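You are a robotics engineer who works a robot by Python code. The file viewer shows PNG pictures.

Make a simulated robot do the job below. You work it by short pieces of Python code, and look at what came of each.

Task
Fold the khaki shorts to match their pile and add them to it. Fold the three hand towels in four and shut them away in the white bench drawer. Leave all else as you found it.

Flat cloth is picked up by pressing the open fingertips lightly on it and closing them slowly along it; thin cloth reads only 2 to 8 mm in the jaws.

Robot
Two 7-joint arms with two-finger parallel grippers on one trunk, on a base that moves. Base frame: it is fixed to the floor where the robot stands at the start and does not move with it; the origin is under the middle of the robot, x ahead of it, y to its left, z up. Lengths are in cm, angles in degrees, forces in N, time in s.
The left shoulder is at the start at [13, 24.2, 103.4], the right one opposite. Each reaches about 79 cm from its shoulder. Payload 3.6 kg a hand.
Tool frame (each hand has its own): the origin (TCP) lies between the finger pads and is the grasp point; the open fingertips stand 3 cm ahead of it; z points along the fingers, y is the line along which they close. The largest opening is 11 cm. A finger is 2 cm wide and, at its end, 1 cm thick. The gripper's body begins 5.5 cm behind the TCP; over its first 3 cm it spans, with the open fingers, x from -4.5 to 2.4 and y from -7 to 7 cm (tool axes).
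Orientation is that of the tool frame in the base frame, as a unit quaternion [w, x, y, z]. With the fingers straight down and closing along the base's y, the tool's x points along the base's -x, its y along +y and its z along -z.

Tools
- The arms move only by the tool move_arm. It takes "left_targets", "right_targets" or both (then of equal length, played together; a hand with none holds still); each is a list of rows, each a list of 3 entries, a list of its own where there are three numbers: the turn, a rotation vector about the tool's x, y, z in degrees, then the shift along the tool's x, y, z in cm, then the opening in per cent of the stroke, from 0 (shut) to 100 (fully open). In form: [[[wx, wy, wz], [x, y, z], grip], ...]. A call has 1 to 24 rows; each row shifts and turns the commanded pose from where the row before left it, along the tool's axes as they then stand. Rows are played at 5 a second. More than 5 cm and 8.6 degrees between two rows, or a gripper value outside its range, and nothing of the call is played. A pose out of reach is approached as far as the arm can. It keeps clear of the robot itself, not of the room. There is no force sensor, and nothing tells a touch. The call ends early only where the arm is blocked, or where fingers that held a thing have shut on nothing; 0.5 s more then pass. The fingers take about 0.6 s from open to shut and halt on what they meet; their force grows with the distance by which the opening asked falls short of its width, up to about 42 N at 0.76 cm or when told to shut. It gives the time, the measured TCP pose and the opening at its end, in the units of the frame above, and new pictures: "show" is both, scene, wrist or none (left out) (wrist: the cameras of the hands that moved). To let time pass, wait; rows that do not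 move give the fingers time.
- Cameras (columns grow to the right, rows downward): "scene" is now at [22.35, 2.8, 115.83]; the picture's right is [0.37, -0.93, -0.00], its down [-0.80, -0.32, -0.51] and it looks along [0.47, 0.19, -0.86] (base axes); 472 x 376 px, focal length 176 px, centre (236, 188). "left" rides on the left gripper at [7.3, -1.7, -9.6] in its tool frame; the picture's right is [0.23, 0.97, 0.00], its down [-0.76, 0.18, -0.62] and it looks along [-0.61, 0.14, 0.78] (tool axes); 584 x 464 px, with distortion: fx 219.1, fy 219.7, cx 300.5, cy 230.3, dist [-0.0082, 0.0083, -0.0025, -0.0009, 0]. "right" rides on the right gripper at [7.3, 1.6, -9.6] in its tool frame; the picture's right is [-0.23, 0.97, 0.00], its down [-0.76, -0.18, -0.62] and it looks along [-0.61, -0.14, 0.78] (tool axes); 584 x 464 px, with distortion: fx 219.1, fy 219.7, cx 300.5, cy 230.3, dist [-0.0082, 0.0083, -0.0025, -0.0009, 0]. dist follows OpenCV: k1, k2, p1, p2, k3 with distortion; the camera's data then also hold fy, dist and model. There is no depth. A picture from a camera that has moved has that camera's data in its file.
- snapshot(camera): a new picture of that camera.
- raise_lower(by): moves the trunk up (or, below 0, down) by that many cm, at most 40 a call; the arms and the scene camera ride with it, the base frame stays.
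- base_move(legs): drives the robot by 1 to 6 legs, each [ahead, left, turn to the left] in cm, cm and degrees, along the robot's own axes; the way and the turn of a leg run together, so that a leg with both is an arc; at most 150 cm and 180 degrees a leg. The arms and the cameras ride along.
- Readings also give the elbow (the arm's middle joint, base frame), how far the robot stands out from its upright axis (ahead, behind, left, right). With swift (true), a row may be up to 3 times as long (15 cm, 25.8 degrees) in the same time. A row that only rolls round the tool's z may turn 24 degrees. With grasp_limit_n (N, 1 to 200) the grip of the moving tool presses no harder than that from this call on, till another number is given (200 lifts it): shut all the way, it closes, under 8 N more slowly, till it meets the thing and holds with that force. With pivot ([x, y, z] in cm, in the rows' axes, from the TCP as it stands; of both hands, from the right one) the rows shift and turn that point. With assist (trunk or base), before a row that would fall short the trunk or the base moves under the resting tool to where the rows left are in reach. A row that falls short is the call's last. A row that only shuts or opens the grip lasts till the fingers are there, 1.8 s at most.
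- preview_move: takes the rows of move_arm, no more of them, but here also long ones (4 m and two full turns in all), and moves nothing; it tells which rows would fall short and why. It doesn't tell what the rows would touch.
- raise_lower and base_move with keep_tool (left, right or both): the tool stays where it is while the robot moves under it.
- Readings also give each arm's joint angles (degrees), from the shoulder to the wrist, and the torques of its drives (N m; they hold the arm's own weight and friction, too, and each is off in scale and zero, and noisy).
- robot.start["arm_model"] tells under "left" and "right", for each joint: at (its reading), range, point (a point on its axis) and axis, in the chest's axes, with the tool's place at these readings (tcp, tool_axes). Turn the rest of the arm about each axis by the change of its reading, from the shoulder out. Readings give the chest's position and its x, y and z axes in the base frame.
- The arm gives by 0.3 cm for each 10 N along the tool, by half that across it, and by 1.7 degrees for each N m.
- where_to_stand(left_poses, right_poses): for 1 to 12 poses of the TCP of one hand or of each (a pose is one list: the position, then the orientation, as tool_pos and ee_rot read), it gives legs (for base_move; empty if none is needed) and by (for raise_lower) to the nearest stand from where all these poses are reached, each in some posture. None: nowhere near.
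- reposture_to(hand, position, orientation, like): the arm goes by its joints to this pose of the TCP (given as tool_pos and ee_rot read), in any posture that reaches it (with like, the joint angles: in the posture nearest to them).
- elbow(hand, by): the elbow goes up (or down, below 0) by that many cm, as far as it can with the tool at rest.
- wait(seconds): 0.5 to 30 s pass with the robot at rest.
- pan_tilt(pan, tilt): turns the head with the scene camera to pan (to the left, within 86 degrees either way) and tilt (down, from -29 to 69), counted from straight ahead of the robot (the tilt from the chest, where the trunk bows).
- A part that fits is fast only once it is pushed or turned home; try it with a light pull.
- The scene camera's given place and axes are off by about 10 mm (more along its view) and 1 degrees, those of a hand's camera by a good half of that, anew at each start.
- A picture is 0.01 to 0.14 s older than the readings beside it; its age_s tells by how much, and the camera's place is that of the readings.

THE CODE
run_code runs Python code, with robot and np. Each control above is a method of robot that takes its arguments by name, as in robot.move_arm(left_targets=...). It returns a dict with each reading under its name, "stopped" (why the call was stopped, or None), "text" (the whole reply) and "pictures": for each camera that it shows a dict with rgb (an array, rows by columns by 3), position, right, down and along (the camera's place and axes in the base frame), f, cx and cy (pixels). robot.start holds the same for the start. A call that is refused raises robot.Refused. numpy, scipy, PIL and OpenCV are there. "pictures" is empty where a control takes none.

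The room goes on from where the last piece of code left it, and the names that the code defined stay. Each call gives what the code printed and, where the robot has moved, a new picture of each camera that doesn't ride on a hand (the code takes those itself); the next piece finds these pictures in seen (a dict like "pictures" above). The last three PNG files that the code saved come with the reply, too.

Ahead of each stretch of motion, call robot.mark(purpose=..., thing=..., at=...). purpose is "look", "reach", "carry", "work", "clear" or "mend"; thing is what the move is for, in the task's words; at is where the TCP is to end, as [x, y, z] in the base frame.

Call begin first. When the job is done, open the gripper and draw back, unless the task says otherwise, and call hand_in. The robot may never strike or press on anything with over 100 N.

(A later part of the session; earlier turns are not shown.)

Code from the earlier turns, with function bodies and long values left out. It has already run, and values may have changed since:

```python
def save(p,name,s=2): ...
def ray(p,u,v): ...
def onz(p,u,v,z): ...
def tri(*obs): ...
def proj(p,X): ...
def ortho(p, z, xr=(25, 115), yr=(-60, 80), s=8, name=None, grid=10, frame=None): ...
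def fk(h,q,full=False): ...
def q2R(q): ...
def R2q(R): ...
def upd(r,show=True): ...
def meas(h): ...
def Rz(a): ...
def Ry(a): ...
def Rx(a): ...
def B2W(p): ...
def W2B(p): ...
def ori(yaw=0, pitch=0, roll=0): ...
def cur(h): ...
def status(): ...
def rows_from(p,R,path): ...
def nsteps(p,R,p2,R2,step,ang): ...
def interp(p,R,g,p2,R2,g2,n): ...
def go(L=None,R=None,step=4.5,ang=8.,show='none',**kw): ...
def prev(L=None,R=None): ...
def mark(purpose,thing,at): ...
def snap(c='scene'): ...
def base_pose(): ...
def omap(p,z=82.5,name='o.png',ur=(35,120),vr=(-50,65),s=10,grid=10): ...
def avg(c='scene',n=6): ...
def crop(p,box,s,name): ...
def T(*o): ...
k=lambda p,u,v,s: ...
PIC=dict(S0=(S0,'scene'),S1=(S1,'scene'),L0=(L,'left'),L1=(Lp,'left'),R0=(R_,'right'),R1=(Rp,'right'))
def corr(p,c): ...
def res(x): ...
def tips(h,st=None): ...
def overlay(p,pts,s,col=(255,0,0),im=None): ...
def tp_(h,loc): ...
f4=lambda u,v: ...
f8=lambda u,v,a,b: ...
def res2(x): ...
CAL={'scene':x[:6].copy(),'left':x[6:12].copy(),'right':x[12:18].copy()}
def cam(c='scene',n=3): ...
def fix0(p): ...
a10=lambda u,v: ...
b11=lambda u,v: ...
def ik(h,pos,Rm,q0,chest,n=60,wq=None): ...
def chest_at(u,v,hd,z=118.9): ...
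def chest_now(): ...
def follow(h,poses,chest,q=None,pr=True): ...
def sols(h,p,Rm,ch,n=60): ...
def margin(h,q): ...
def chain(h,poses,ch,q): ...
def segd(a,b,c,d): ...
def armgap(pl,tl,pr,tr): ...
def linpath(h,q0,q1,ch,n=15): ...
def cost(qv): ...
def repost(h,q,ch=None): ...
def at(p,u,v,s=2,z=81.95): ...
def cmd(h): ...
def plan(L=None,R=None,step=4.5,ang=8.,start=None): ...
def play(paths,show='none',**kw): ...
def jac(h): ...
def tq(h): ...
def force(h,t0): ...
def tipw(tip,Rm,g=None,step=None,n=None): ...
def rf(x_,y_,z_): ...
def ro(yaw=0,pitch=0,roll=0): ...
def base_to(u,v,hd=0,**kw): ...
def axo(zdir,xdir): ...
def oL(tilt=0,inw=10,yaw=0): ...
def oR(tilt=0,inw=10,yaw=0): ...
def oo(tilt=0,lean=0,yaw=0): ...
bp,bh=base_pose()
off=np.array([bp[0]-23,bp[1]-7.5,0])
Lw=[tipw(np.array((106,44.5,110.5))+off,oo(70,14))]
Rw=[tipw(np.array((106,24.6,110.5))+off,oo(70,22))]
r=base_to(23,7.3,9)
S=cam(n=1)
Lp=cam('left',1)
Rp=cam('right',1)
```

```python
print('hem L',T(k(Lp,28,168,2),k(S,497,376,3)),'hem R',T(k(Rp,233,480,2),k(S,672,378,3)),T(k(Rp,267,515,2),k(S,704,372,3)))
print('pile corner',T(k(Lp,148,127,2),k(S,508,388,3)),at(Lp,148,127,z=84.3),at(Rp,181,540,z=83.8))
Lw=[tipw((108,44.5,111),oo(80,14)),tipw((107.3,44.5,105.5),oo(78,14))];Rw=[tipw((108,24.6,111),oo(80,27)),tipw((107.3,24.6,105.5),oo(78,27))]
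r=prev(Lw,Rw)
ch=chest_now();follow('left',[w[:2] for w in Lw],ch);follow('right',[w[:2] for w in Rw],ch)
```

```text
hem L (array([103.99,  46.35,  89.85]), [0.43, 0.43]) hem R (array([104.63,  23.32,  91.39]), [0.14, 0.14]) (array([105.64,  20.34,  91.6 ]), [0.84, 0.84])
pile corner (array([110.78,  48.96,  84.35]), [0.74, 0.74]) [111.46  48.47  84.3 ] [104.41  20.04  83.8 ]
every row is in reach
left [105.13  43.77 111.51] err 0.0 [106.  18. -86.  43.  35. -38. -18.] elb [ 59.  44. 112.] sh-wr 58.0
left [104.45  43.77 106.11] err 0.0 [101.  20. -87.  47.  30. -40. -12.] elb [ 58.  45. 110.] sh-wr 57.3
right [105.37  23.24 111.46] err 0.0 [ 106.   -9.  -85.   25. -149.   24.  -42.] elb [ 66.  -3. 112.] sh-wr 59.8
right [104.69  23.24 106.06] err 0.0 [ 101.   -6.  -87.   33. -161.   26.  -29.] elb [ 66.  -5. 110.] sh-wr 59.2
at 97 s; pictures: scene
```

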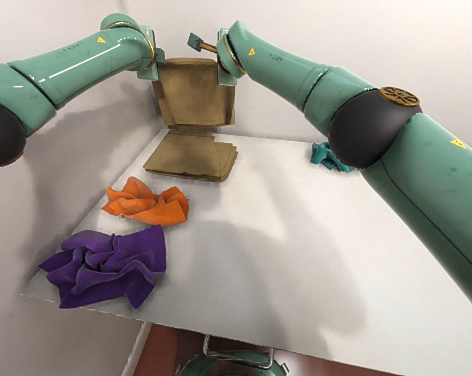

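```python
def two(u,z,tilt,ll=14,lr=24,v=44.4,w=19.9,g=None): return tipw((u,v,z),oo(tilt,ll),g),tipw((u,v-w,z),oo(tilt,lr),g)
W=[two(107.8,111,78,14,27),two(106.3,104.5,74,14,26),two(102,100.5,60,14,23)]
go([w[0] for w in W],[w[1] for w in W],step=2);status()
S=cam(n=1);save(S,'scene.png',3);Lp=cam('left',1);save(Lp,'left.png');Rp=cam('right',1);save(Rp,'right.png')
```

```text
left p [ 99.52  43.48 102.  ] z [ 0.84  0.24 -0.48] y [ 0.5  -0.    0.87] w 0.73 q [102.9, 28.0, -88.0, 62.6, 55.3, -58.2, -22.5] elb [ 56.12  48.75 110.49]
right p [ 99.57  23.3  102.04] z [ 0.8   0.4  -0.46] y [0.5  0.   0.87] w 0.64 q [104.5, 0.1, -92.4, 51.1, -147.9, 48.3, -33.4] elb [ 67.32  -7.67 111.1 ]
base [23.19  6.57] 9.1 chest [ 31.41   8.22 110.87] out [84.0, 30.0, 43.0, 30.0] t 99.1
at 100 s; pictures: scene, scene.png, left.png, right.png
```

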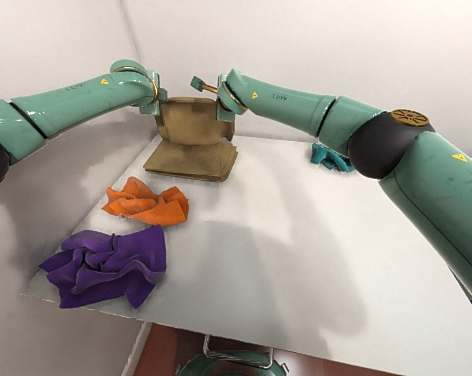

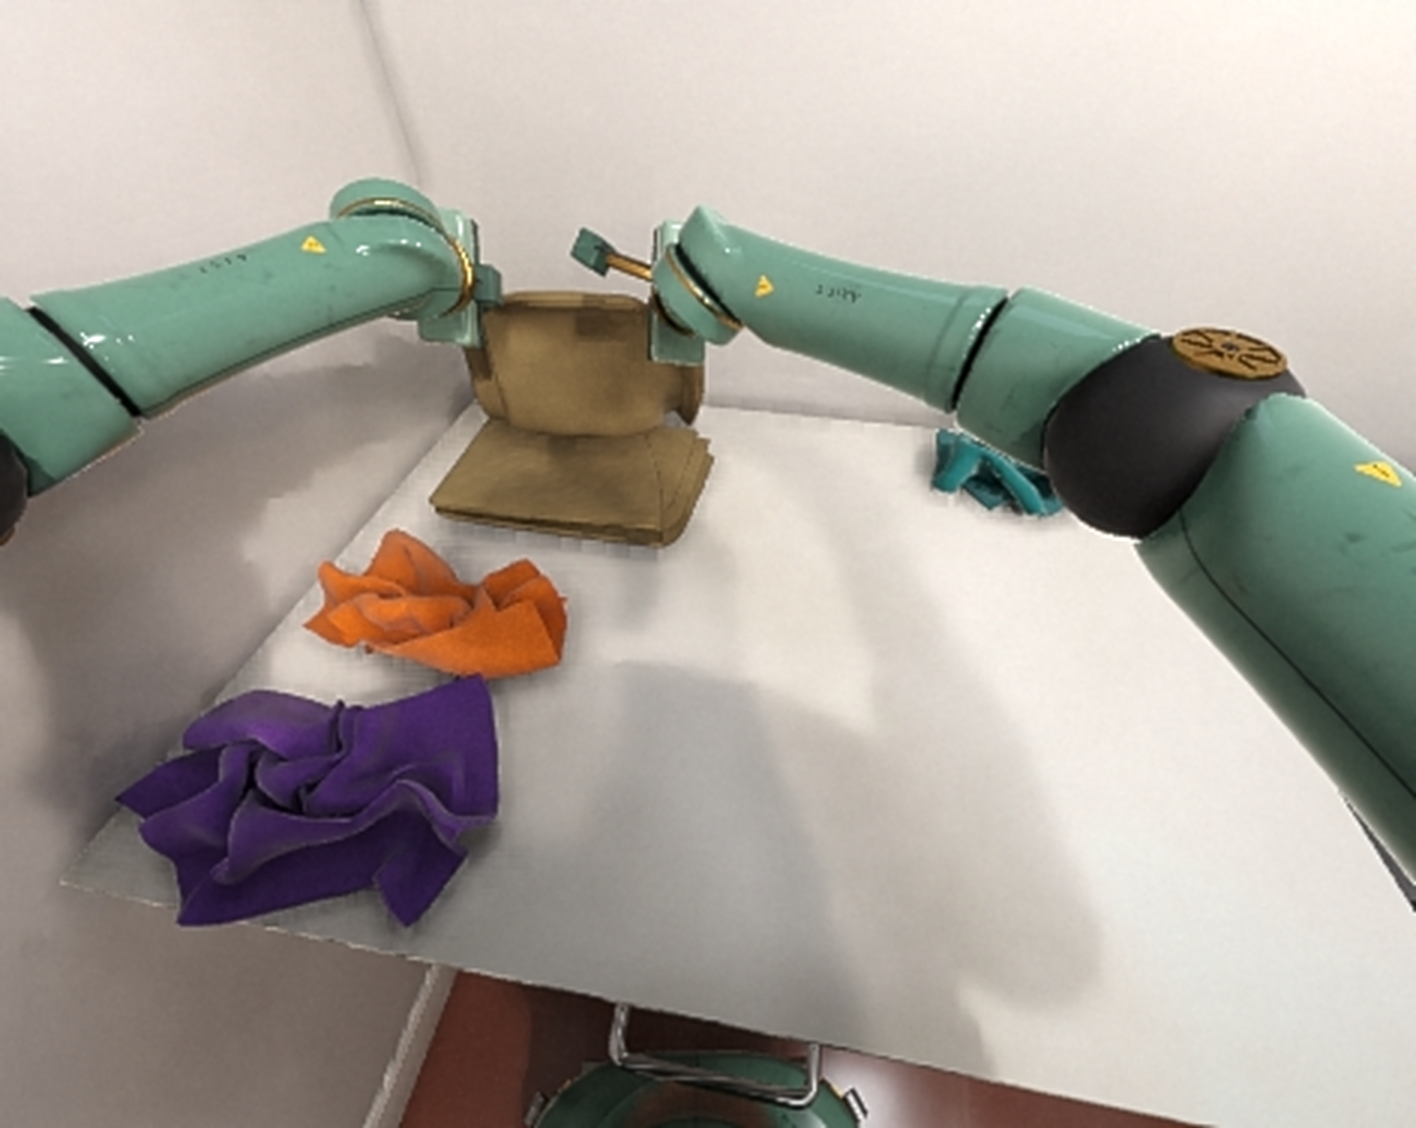

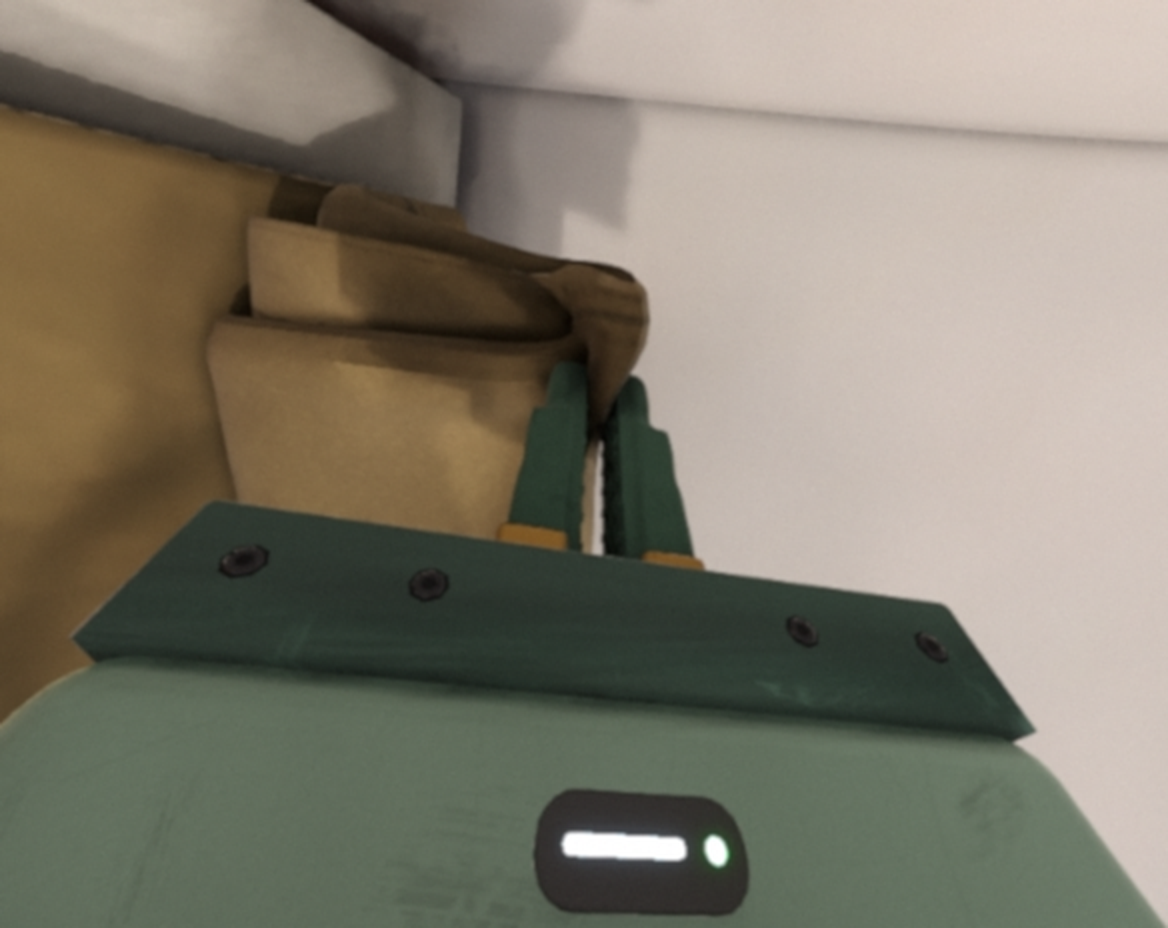

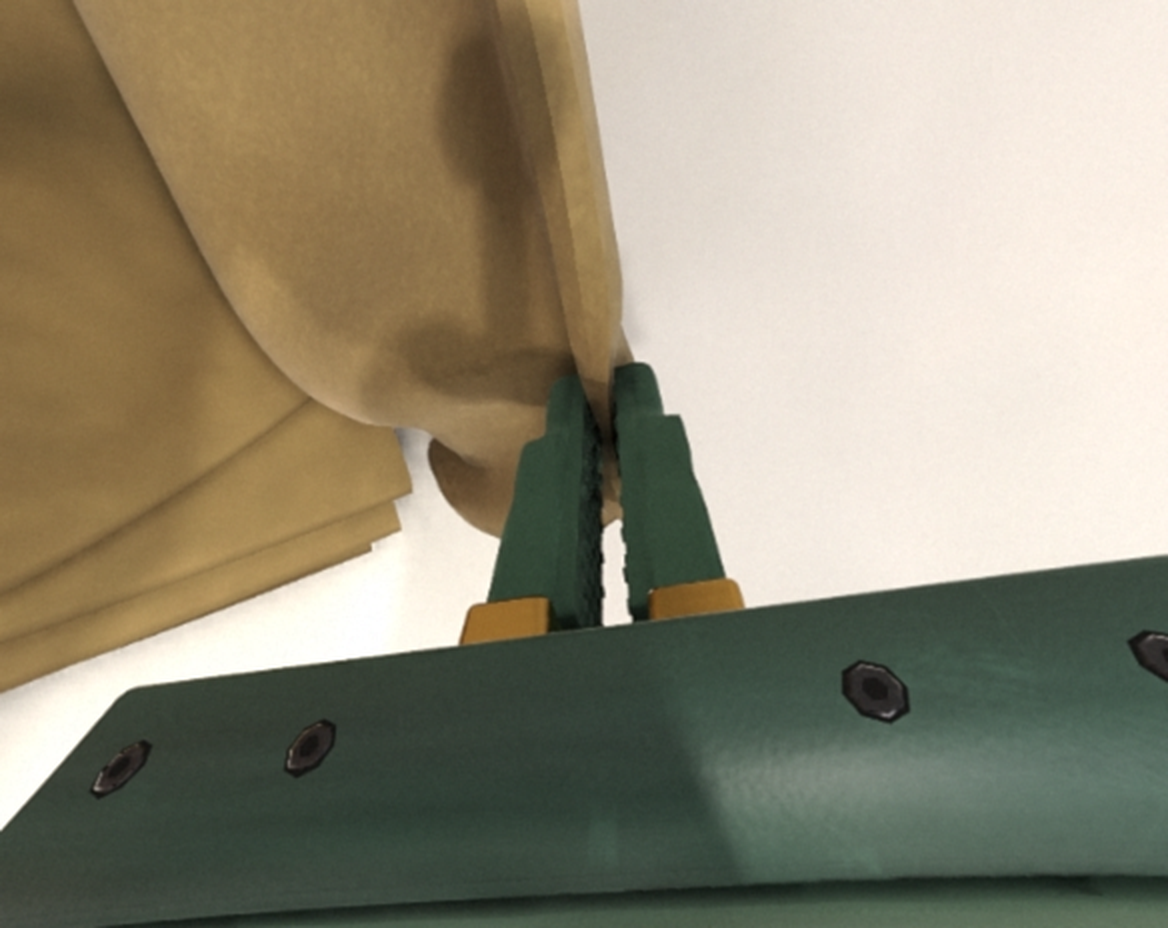

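```python
bp,bh=base_pose()
r=base_to(bp[0]-6,bp[1]-0.8,bh);status()
W=[two(94,94.5,50,14,21)]
go([w[0] for w in W],[w[1] for w in W],step=2);status()
bp,bh=base_pose()
r=base_to(bp[0]-4.5,bp[1]-0.5,bh);status()
S=cam(n=1);save(S,'scene.png',3);Lp=cam('left',1);save(Lp,'left.png');Rp=cam('right',1);save(Rp,'right.png')
```

```text
left p [ 93.67  42.83 101.96] z [ 0.84  0.24 -0.48] y [ 0.5  -0.    0.87] w 0.73 q [102.9, 27.9, -88.1, 62.5, 55.3, -58.3, -22.5] elb [ 50.25  48.04 110.51]
right p [ 93.81  22.65 101.94] z [ 0.8   0.4  -0.46] y [0.5  0.   0.87] w 0.64 q [104.5, -0.1, -92.3, 50.6, -147.7, 48.2, -33.7] elb [ 61.44  -8.29 111.1 ]
base [17.41  6.15] 9.2 chest [ 25.61   7.48 110.89] out [84.0, 30.0, 43.0, 30.0] t 101.1
left p [91.64 43.58 96.42] z [ 0.75  0.24 -0.62] y [ 0.64 -0.01  0.77] w 0.73 q [100.0, 28.6, -88.5, 62.4, 63.4, -63.2, -27.4] elb [ 49.98  48.41 109.  ]
right p [91.78 23.5  96.37] z [ 0.72  0.36 -0.6 ] y [ 0.64 -0.    0.77] w 0.62 q [101.3, -3.3, -93.0, 47.3, -141.6, 52.6, -36.8] elb [ 60.99  -6.59 109.39]
base [17.41  6.15] 9.2 chest [ 25.52   7.47 110.88] out [82.0, 30.0, 43.0, 30.0] t 102.4
left p [87.27 43.09 96.34] z [ 0.75  0.24 -0.62] y [ 0.64 -0.01  0.77] w 0.73 q [100.0, 28.6, -88.5, 62.3, 63.5, -63.2, -27.5] elb [ 45.57  47.86 108.99]
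right p [87.4  23.02 96.21] z [ 0.72  0.36 -0.6 ] y [ 0.64 -0.    0.77] w 0.62 q [101.3, -3.3, -93.0, 47.4, -141.6, 52.6, -36.7] elb [ 56.57  -7.15 109.31]
base [12.95  5.61] 9.1 chest [ 21.14   6.98 110.86] out [83.0, 31.0, 43.0, 30.0] t 103.8
at 104 s; pictures: scene, scene.png, left.png, right.png
```

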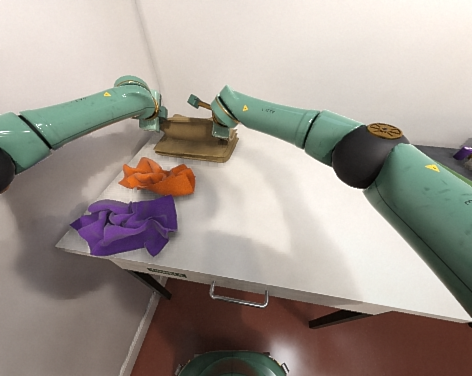

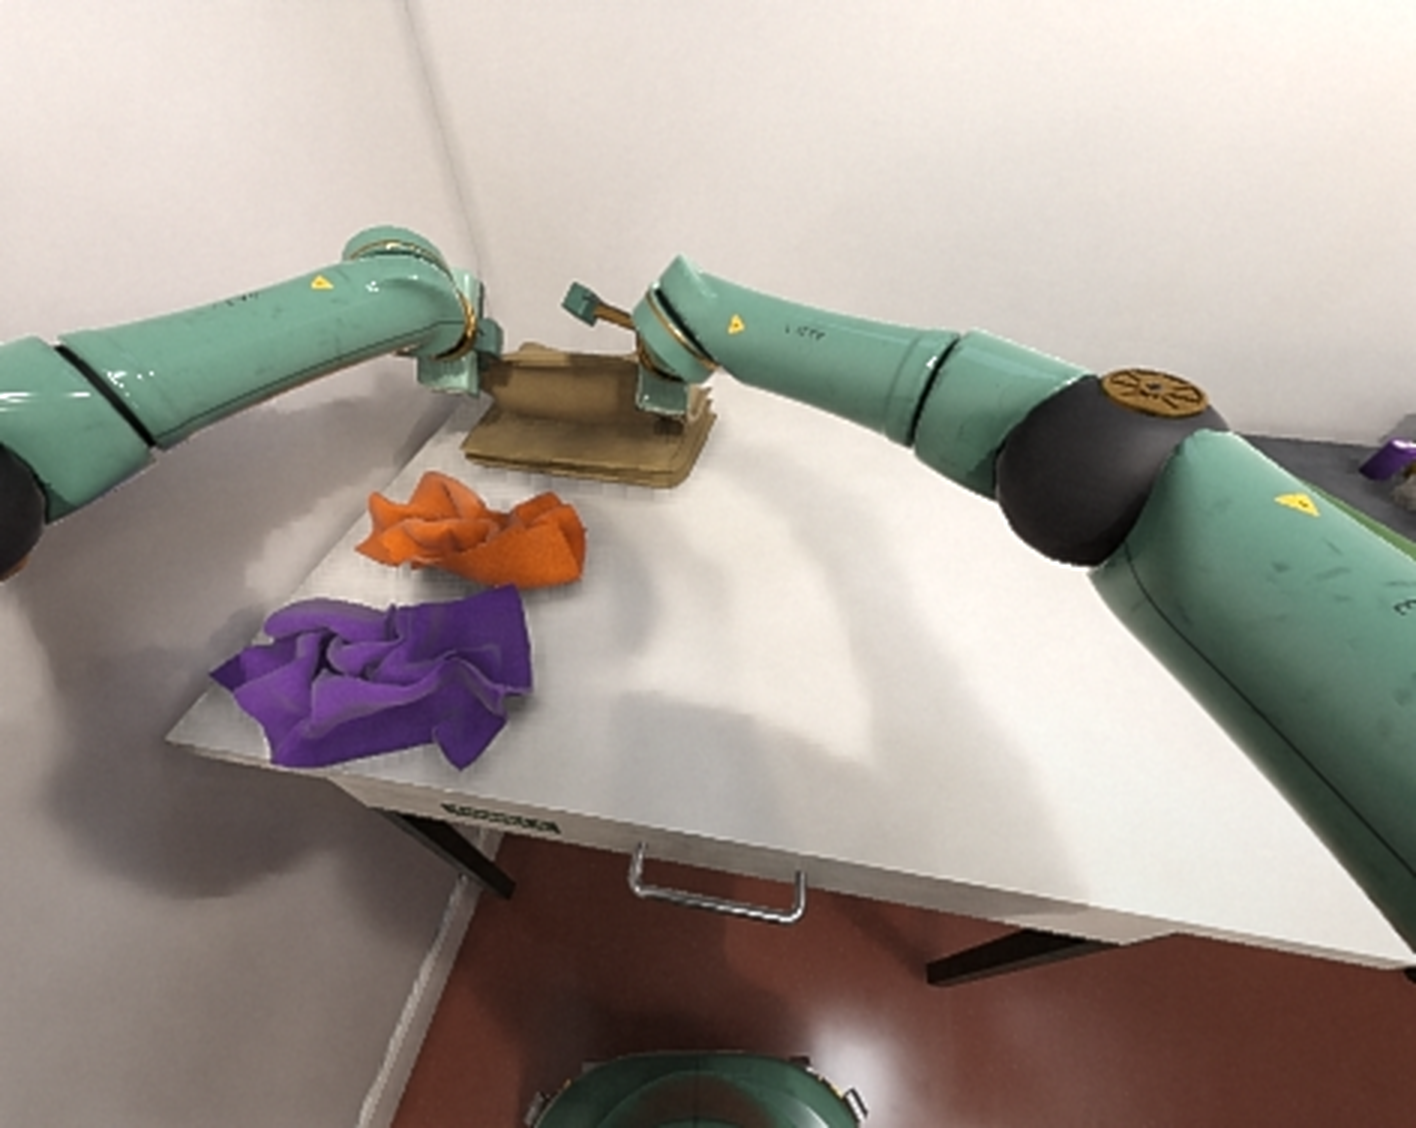

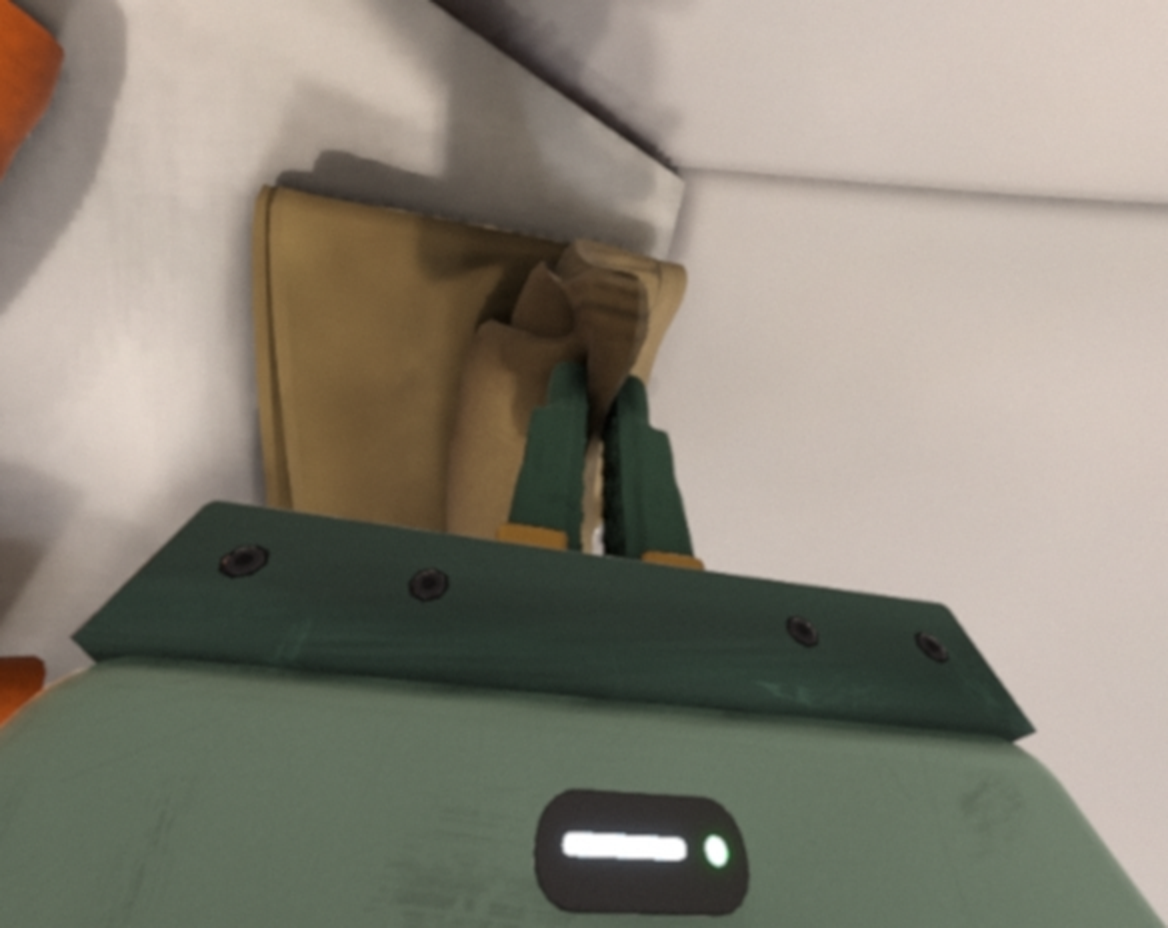

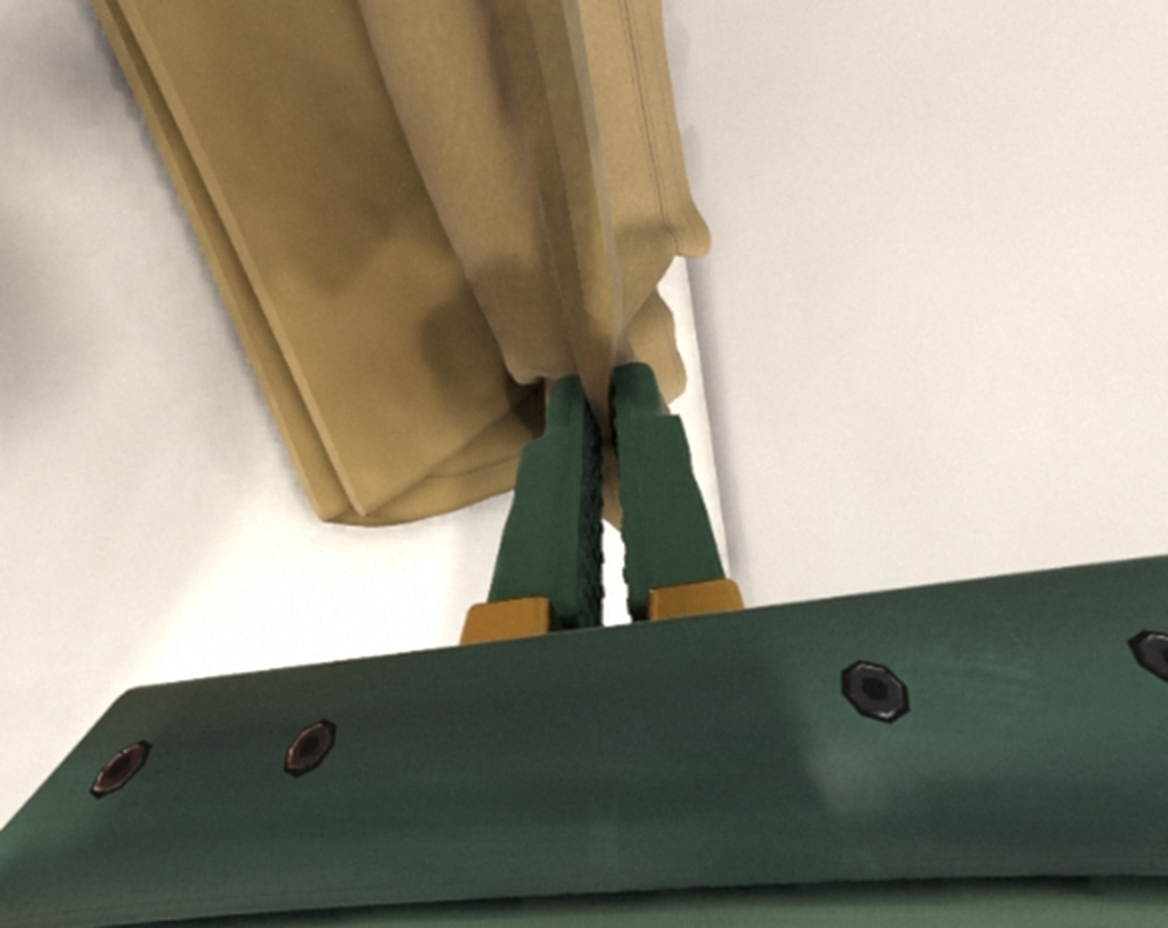

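```python
print(at(Lp,686,270,z=86.5),at(Rp,711,245,z=86.5),at(Lp,275,187,z=84.1),at(Rp,365,513,z=84.1))
W=[two(87.2,90,44,14,20),two(85.3,86.6,42,14,19)]
go([w[0] for w in W],[w[1] for w in W],step=2);status()
S=cam(n=1);save(S,'scene.png',3);Lp=cam('left',1);save(Lp,'left.png');Rp=cam('right',1);save(Rp,'right.png')
```

```text
[109.44  48.45  86.5 ] [109.99  29.53  86.5 ] [84.85 47.47 84.1 ] [84.87 20.94 84.1 ]
left p [83.27 43.61 88.91] z [ 0.65  0.24 -0.72] y [0.74 0.   0.67] w 0.73 q [94.4, 32.5, -89.6, 68.6, 65.0, -66.4, -25.4] elb [ 44.12  49.62 106.31]
right p [83.28 23.57 88.83] z [ 0.64  0.33 -0.7 ] y [0.74 0.   0.67] w 0.62 q [96.2, -3.5, -95.8, 51.5, -142.6, 56.5, -31.8] elb [ 56.28  -7.08 106.49]
base [12.95  5.61] 9.1 chest [ 21.03   6.96 110.88] out [79.0, 31.0, 45.0, 30.0] t 105.3
at 105 s; pictures: scene, scene.png, left.png, right.png
```

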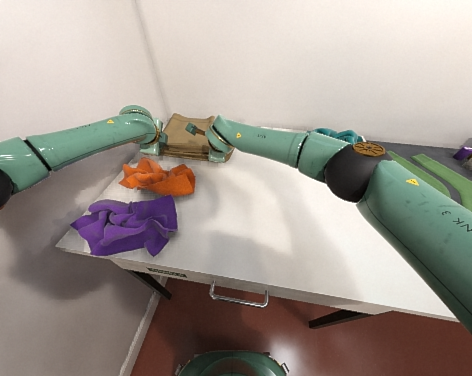

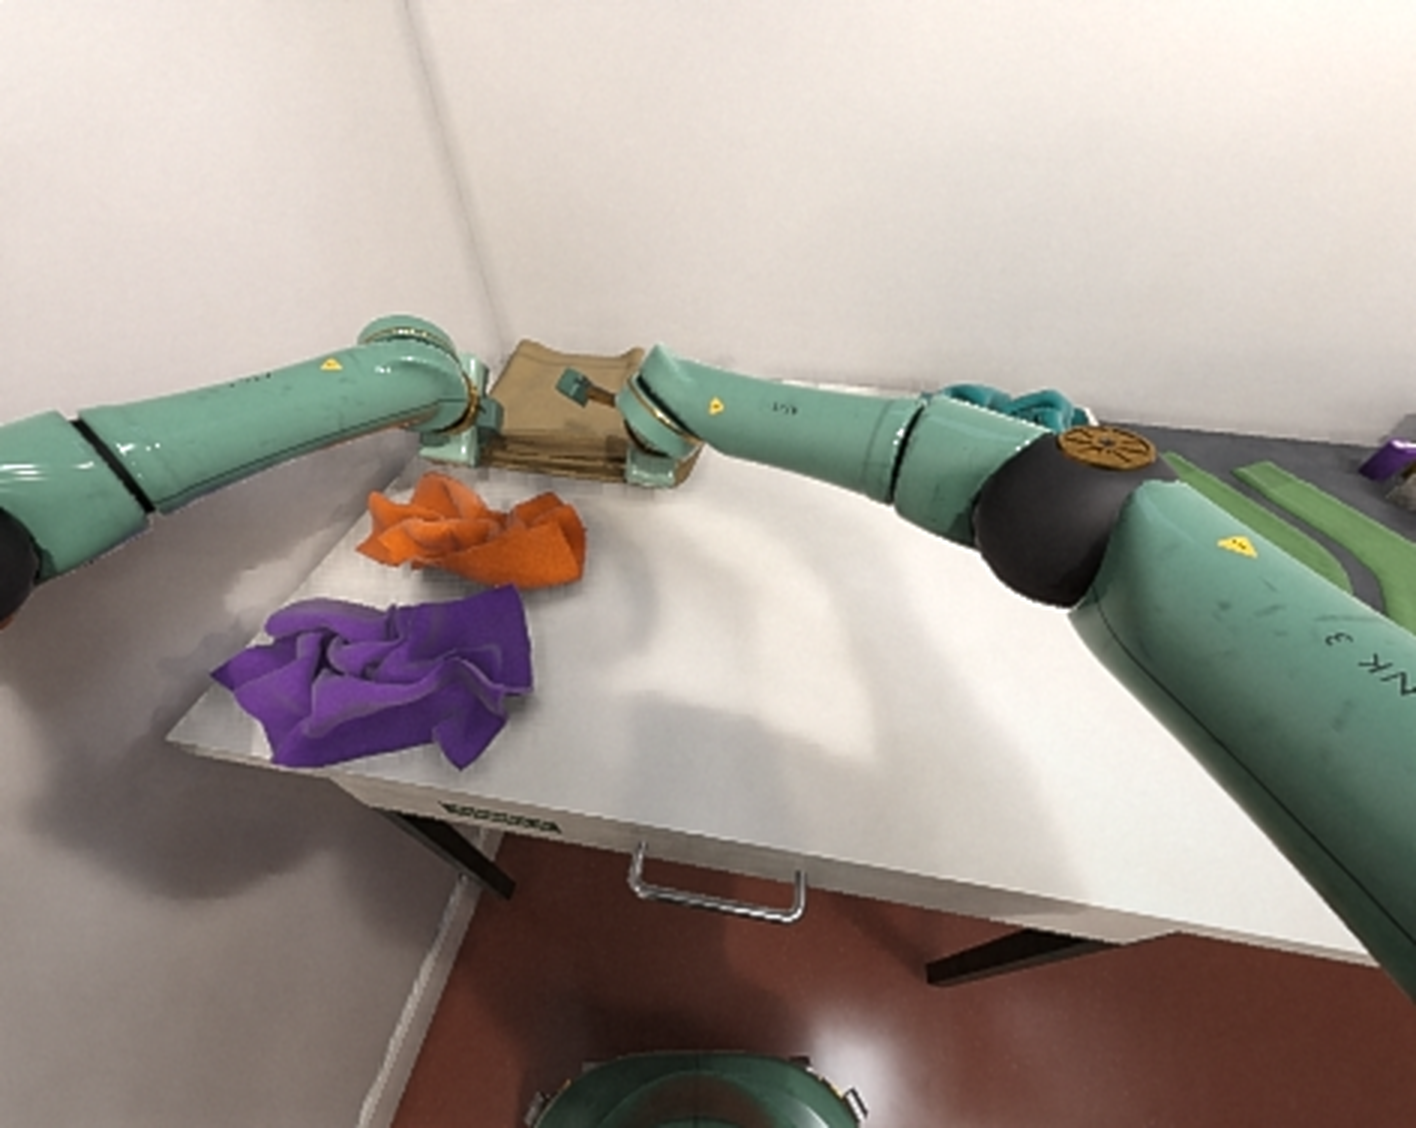

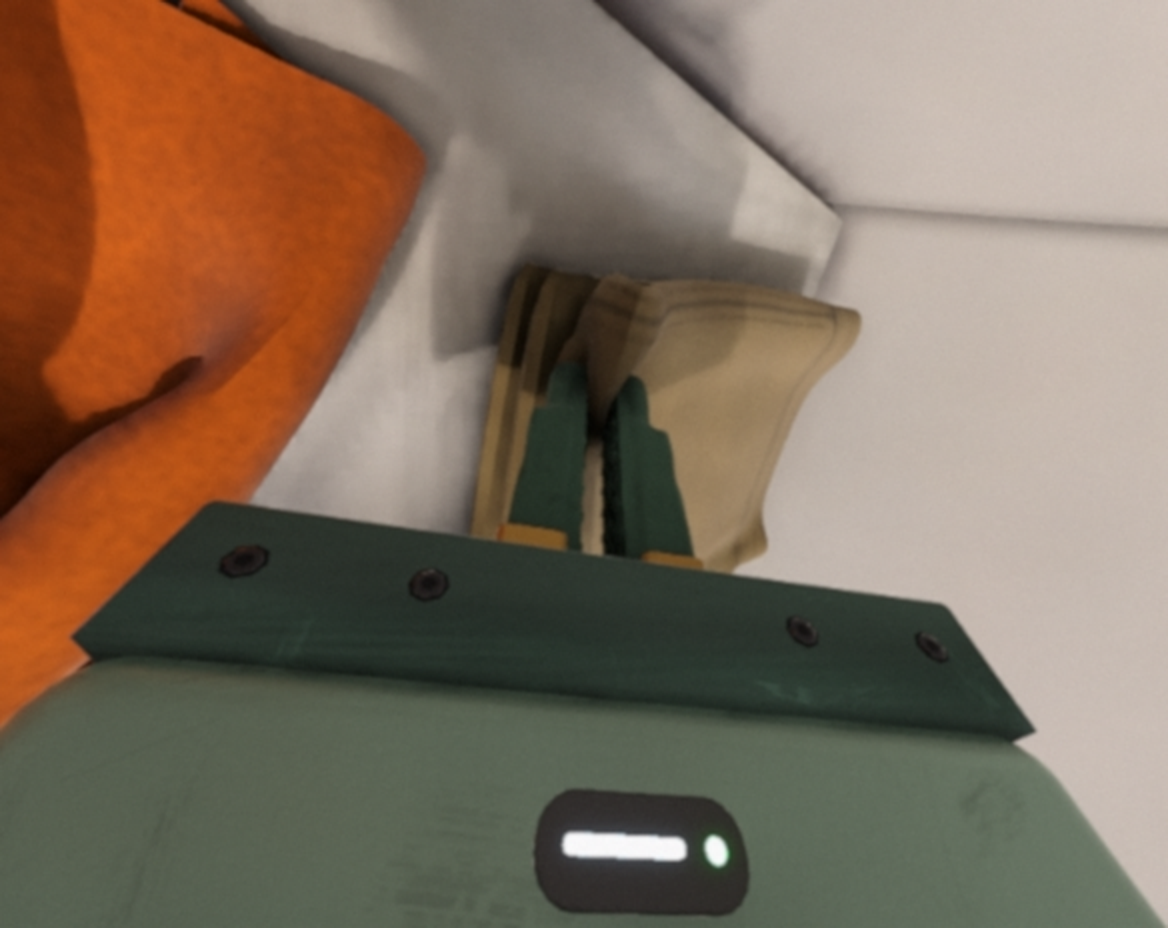

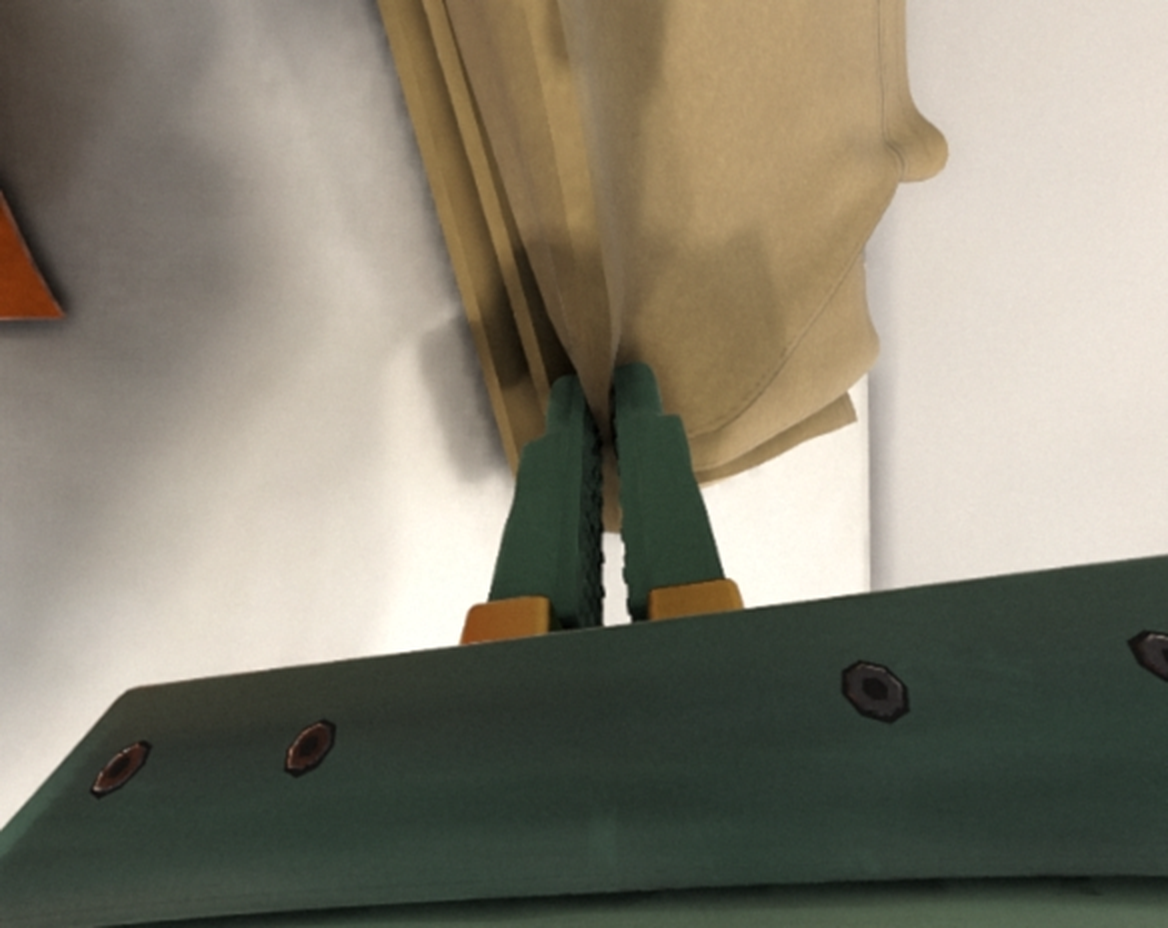

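```python
mark('clear','khaki shorts',(80,40,100))
go([(None,None,35,None,3)],[(None,None,35,None,3)])
bp,bh=base_pose()
r=base_to(bp[0]-3,bp[1]-0.3,bh)
go([tipw((83.5,42.5,98),oo(40,14),35)],[tipw((82.5,20,98),oo(38,19),35)]);status()
S=cam(n=2);save(S,'scene.png',3);Lp=cam('left',2);save(Lp,'left.png');Rp=cam('right',2);save(Rp,'right.png')
```

```text
left p [ 81.6   41.73 100.34] z [ 0.62  0.24 -0.75] y [ 0.77 -0.    0.64] w 3.83 q [104.5, 28.4, -84.2, 64.3, 79.5, -81.4, -30.5] elb [ 42.79  47.47 111.49]
right p [ 80.66  19.04 100.31] z [ 0.58  0.33 -0.74] y [0.79 0.   0.62] w 3.83 q [108.9, 5.2, -92.1, 61.2, -130.5, 68.7, -43.0] elb [ 54.62 -11.99 113.5 ]
base [10.09  5.9 ] 9.0 chest [ 18.24   6.65 110.89] out [81.0, 31.0, 43.0, 31.0] t 113.7
at 114 s; pictures: scene, scene.png, left.png, right.png
```

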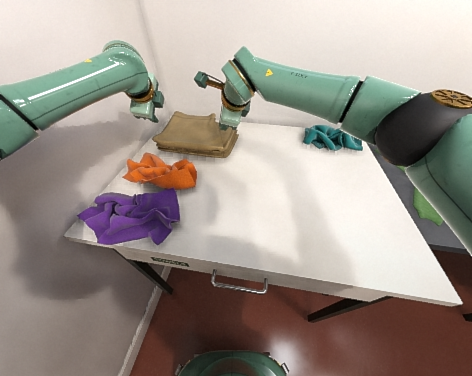

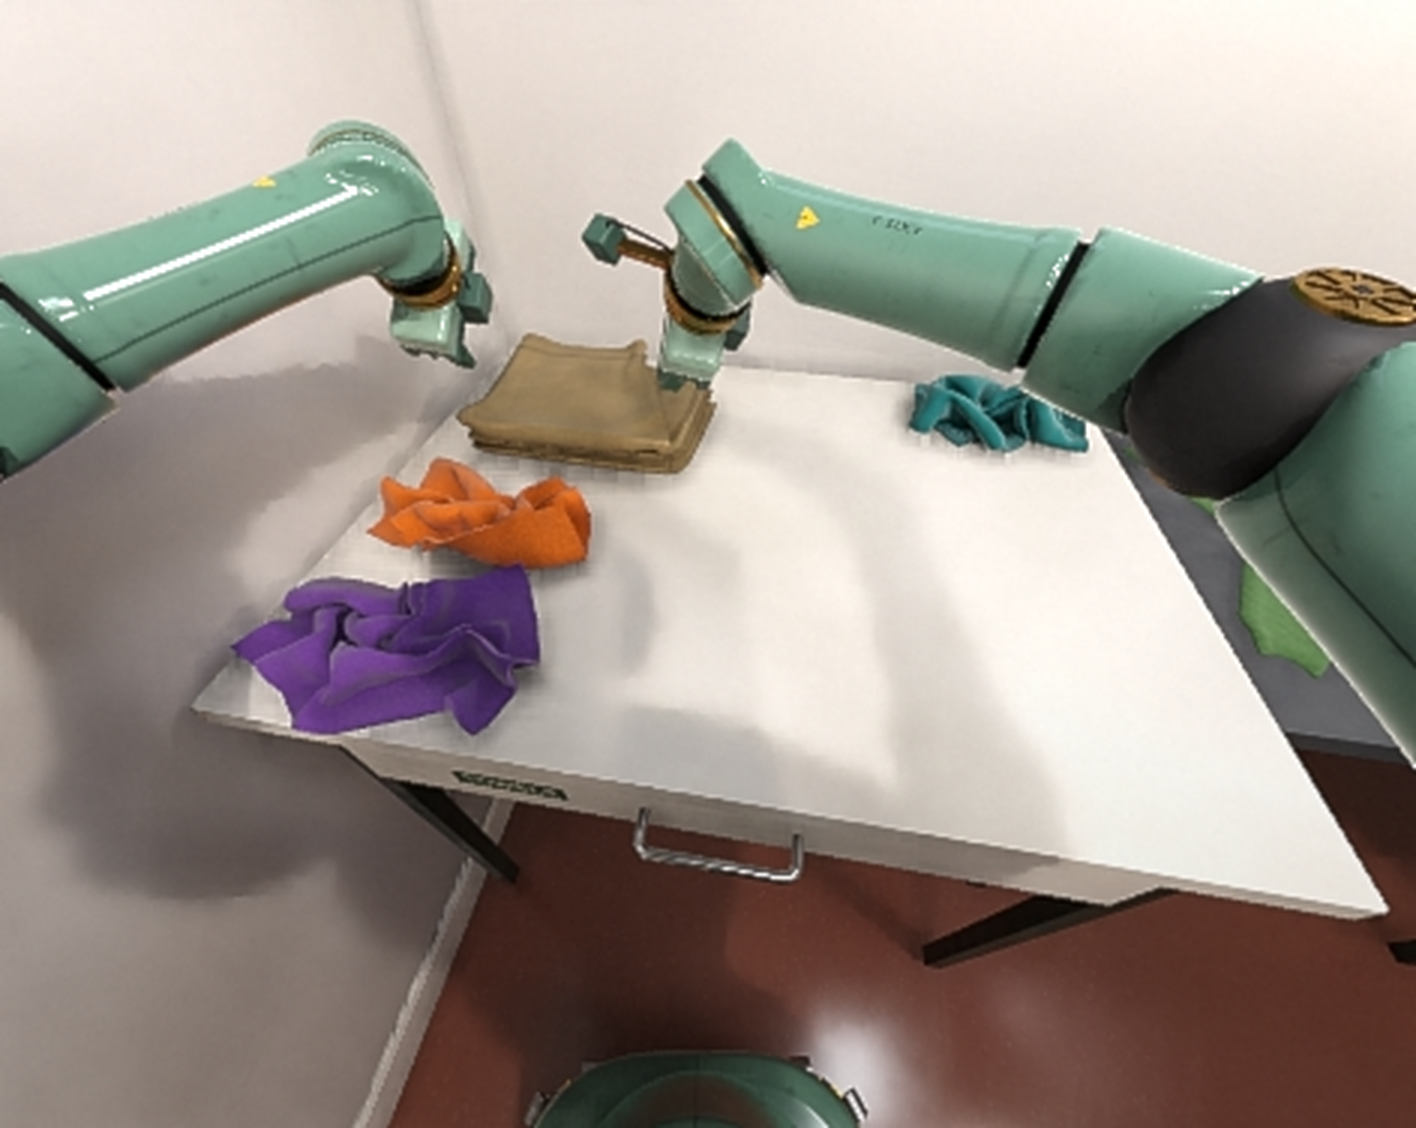

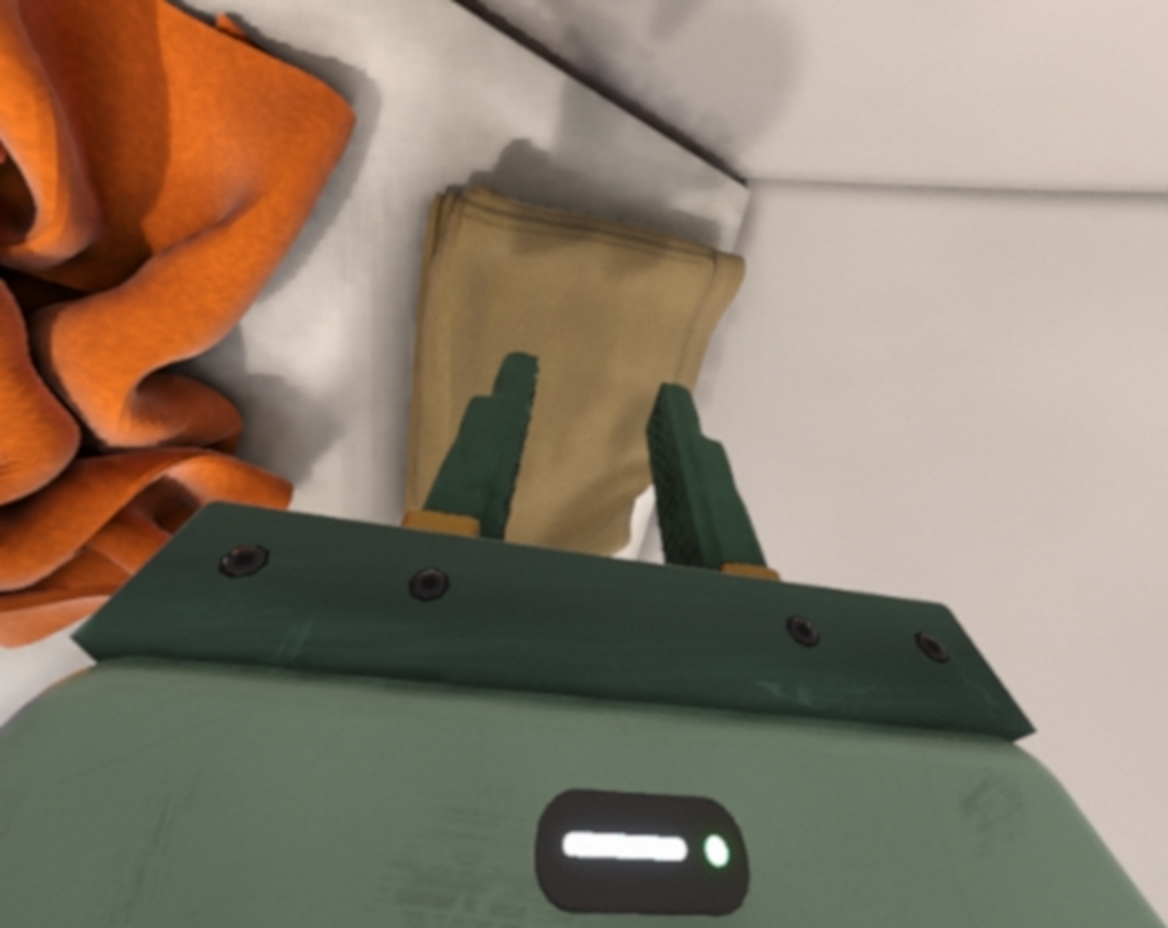

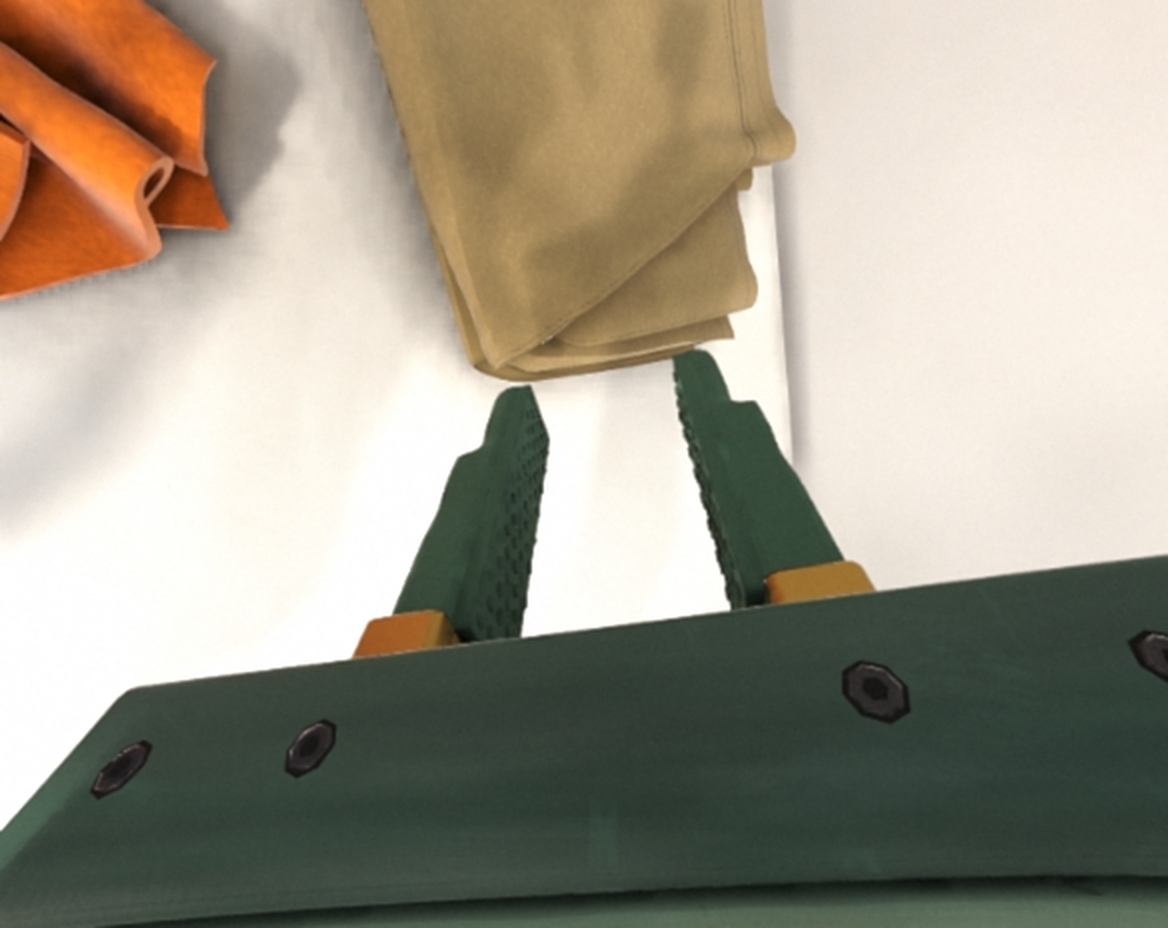

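```python
L1c=corr(PIC['L1'][0],CAL['left'])
omap(L1c,83.5,'o.png',ur=(40,85),vr=(20,60),s=24,grid=5)
crop(PIC['L1'][0],(260,0,530,280),4,'a.png')
```

```text
at 114 s; pictures: o.png, a.png
```

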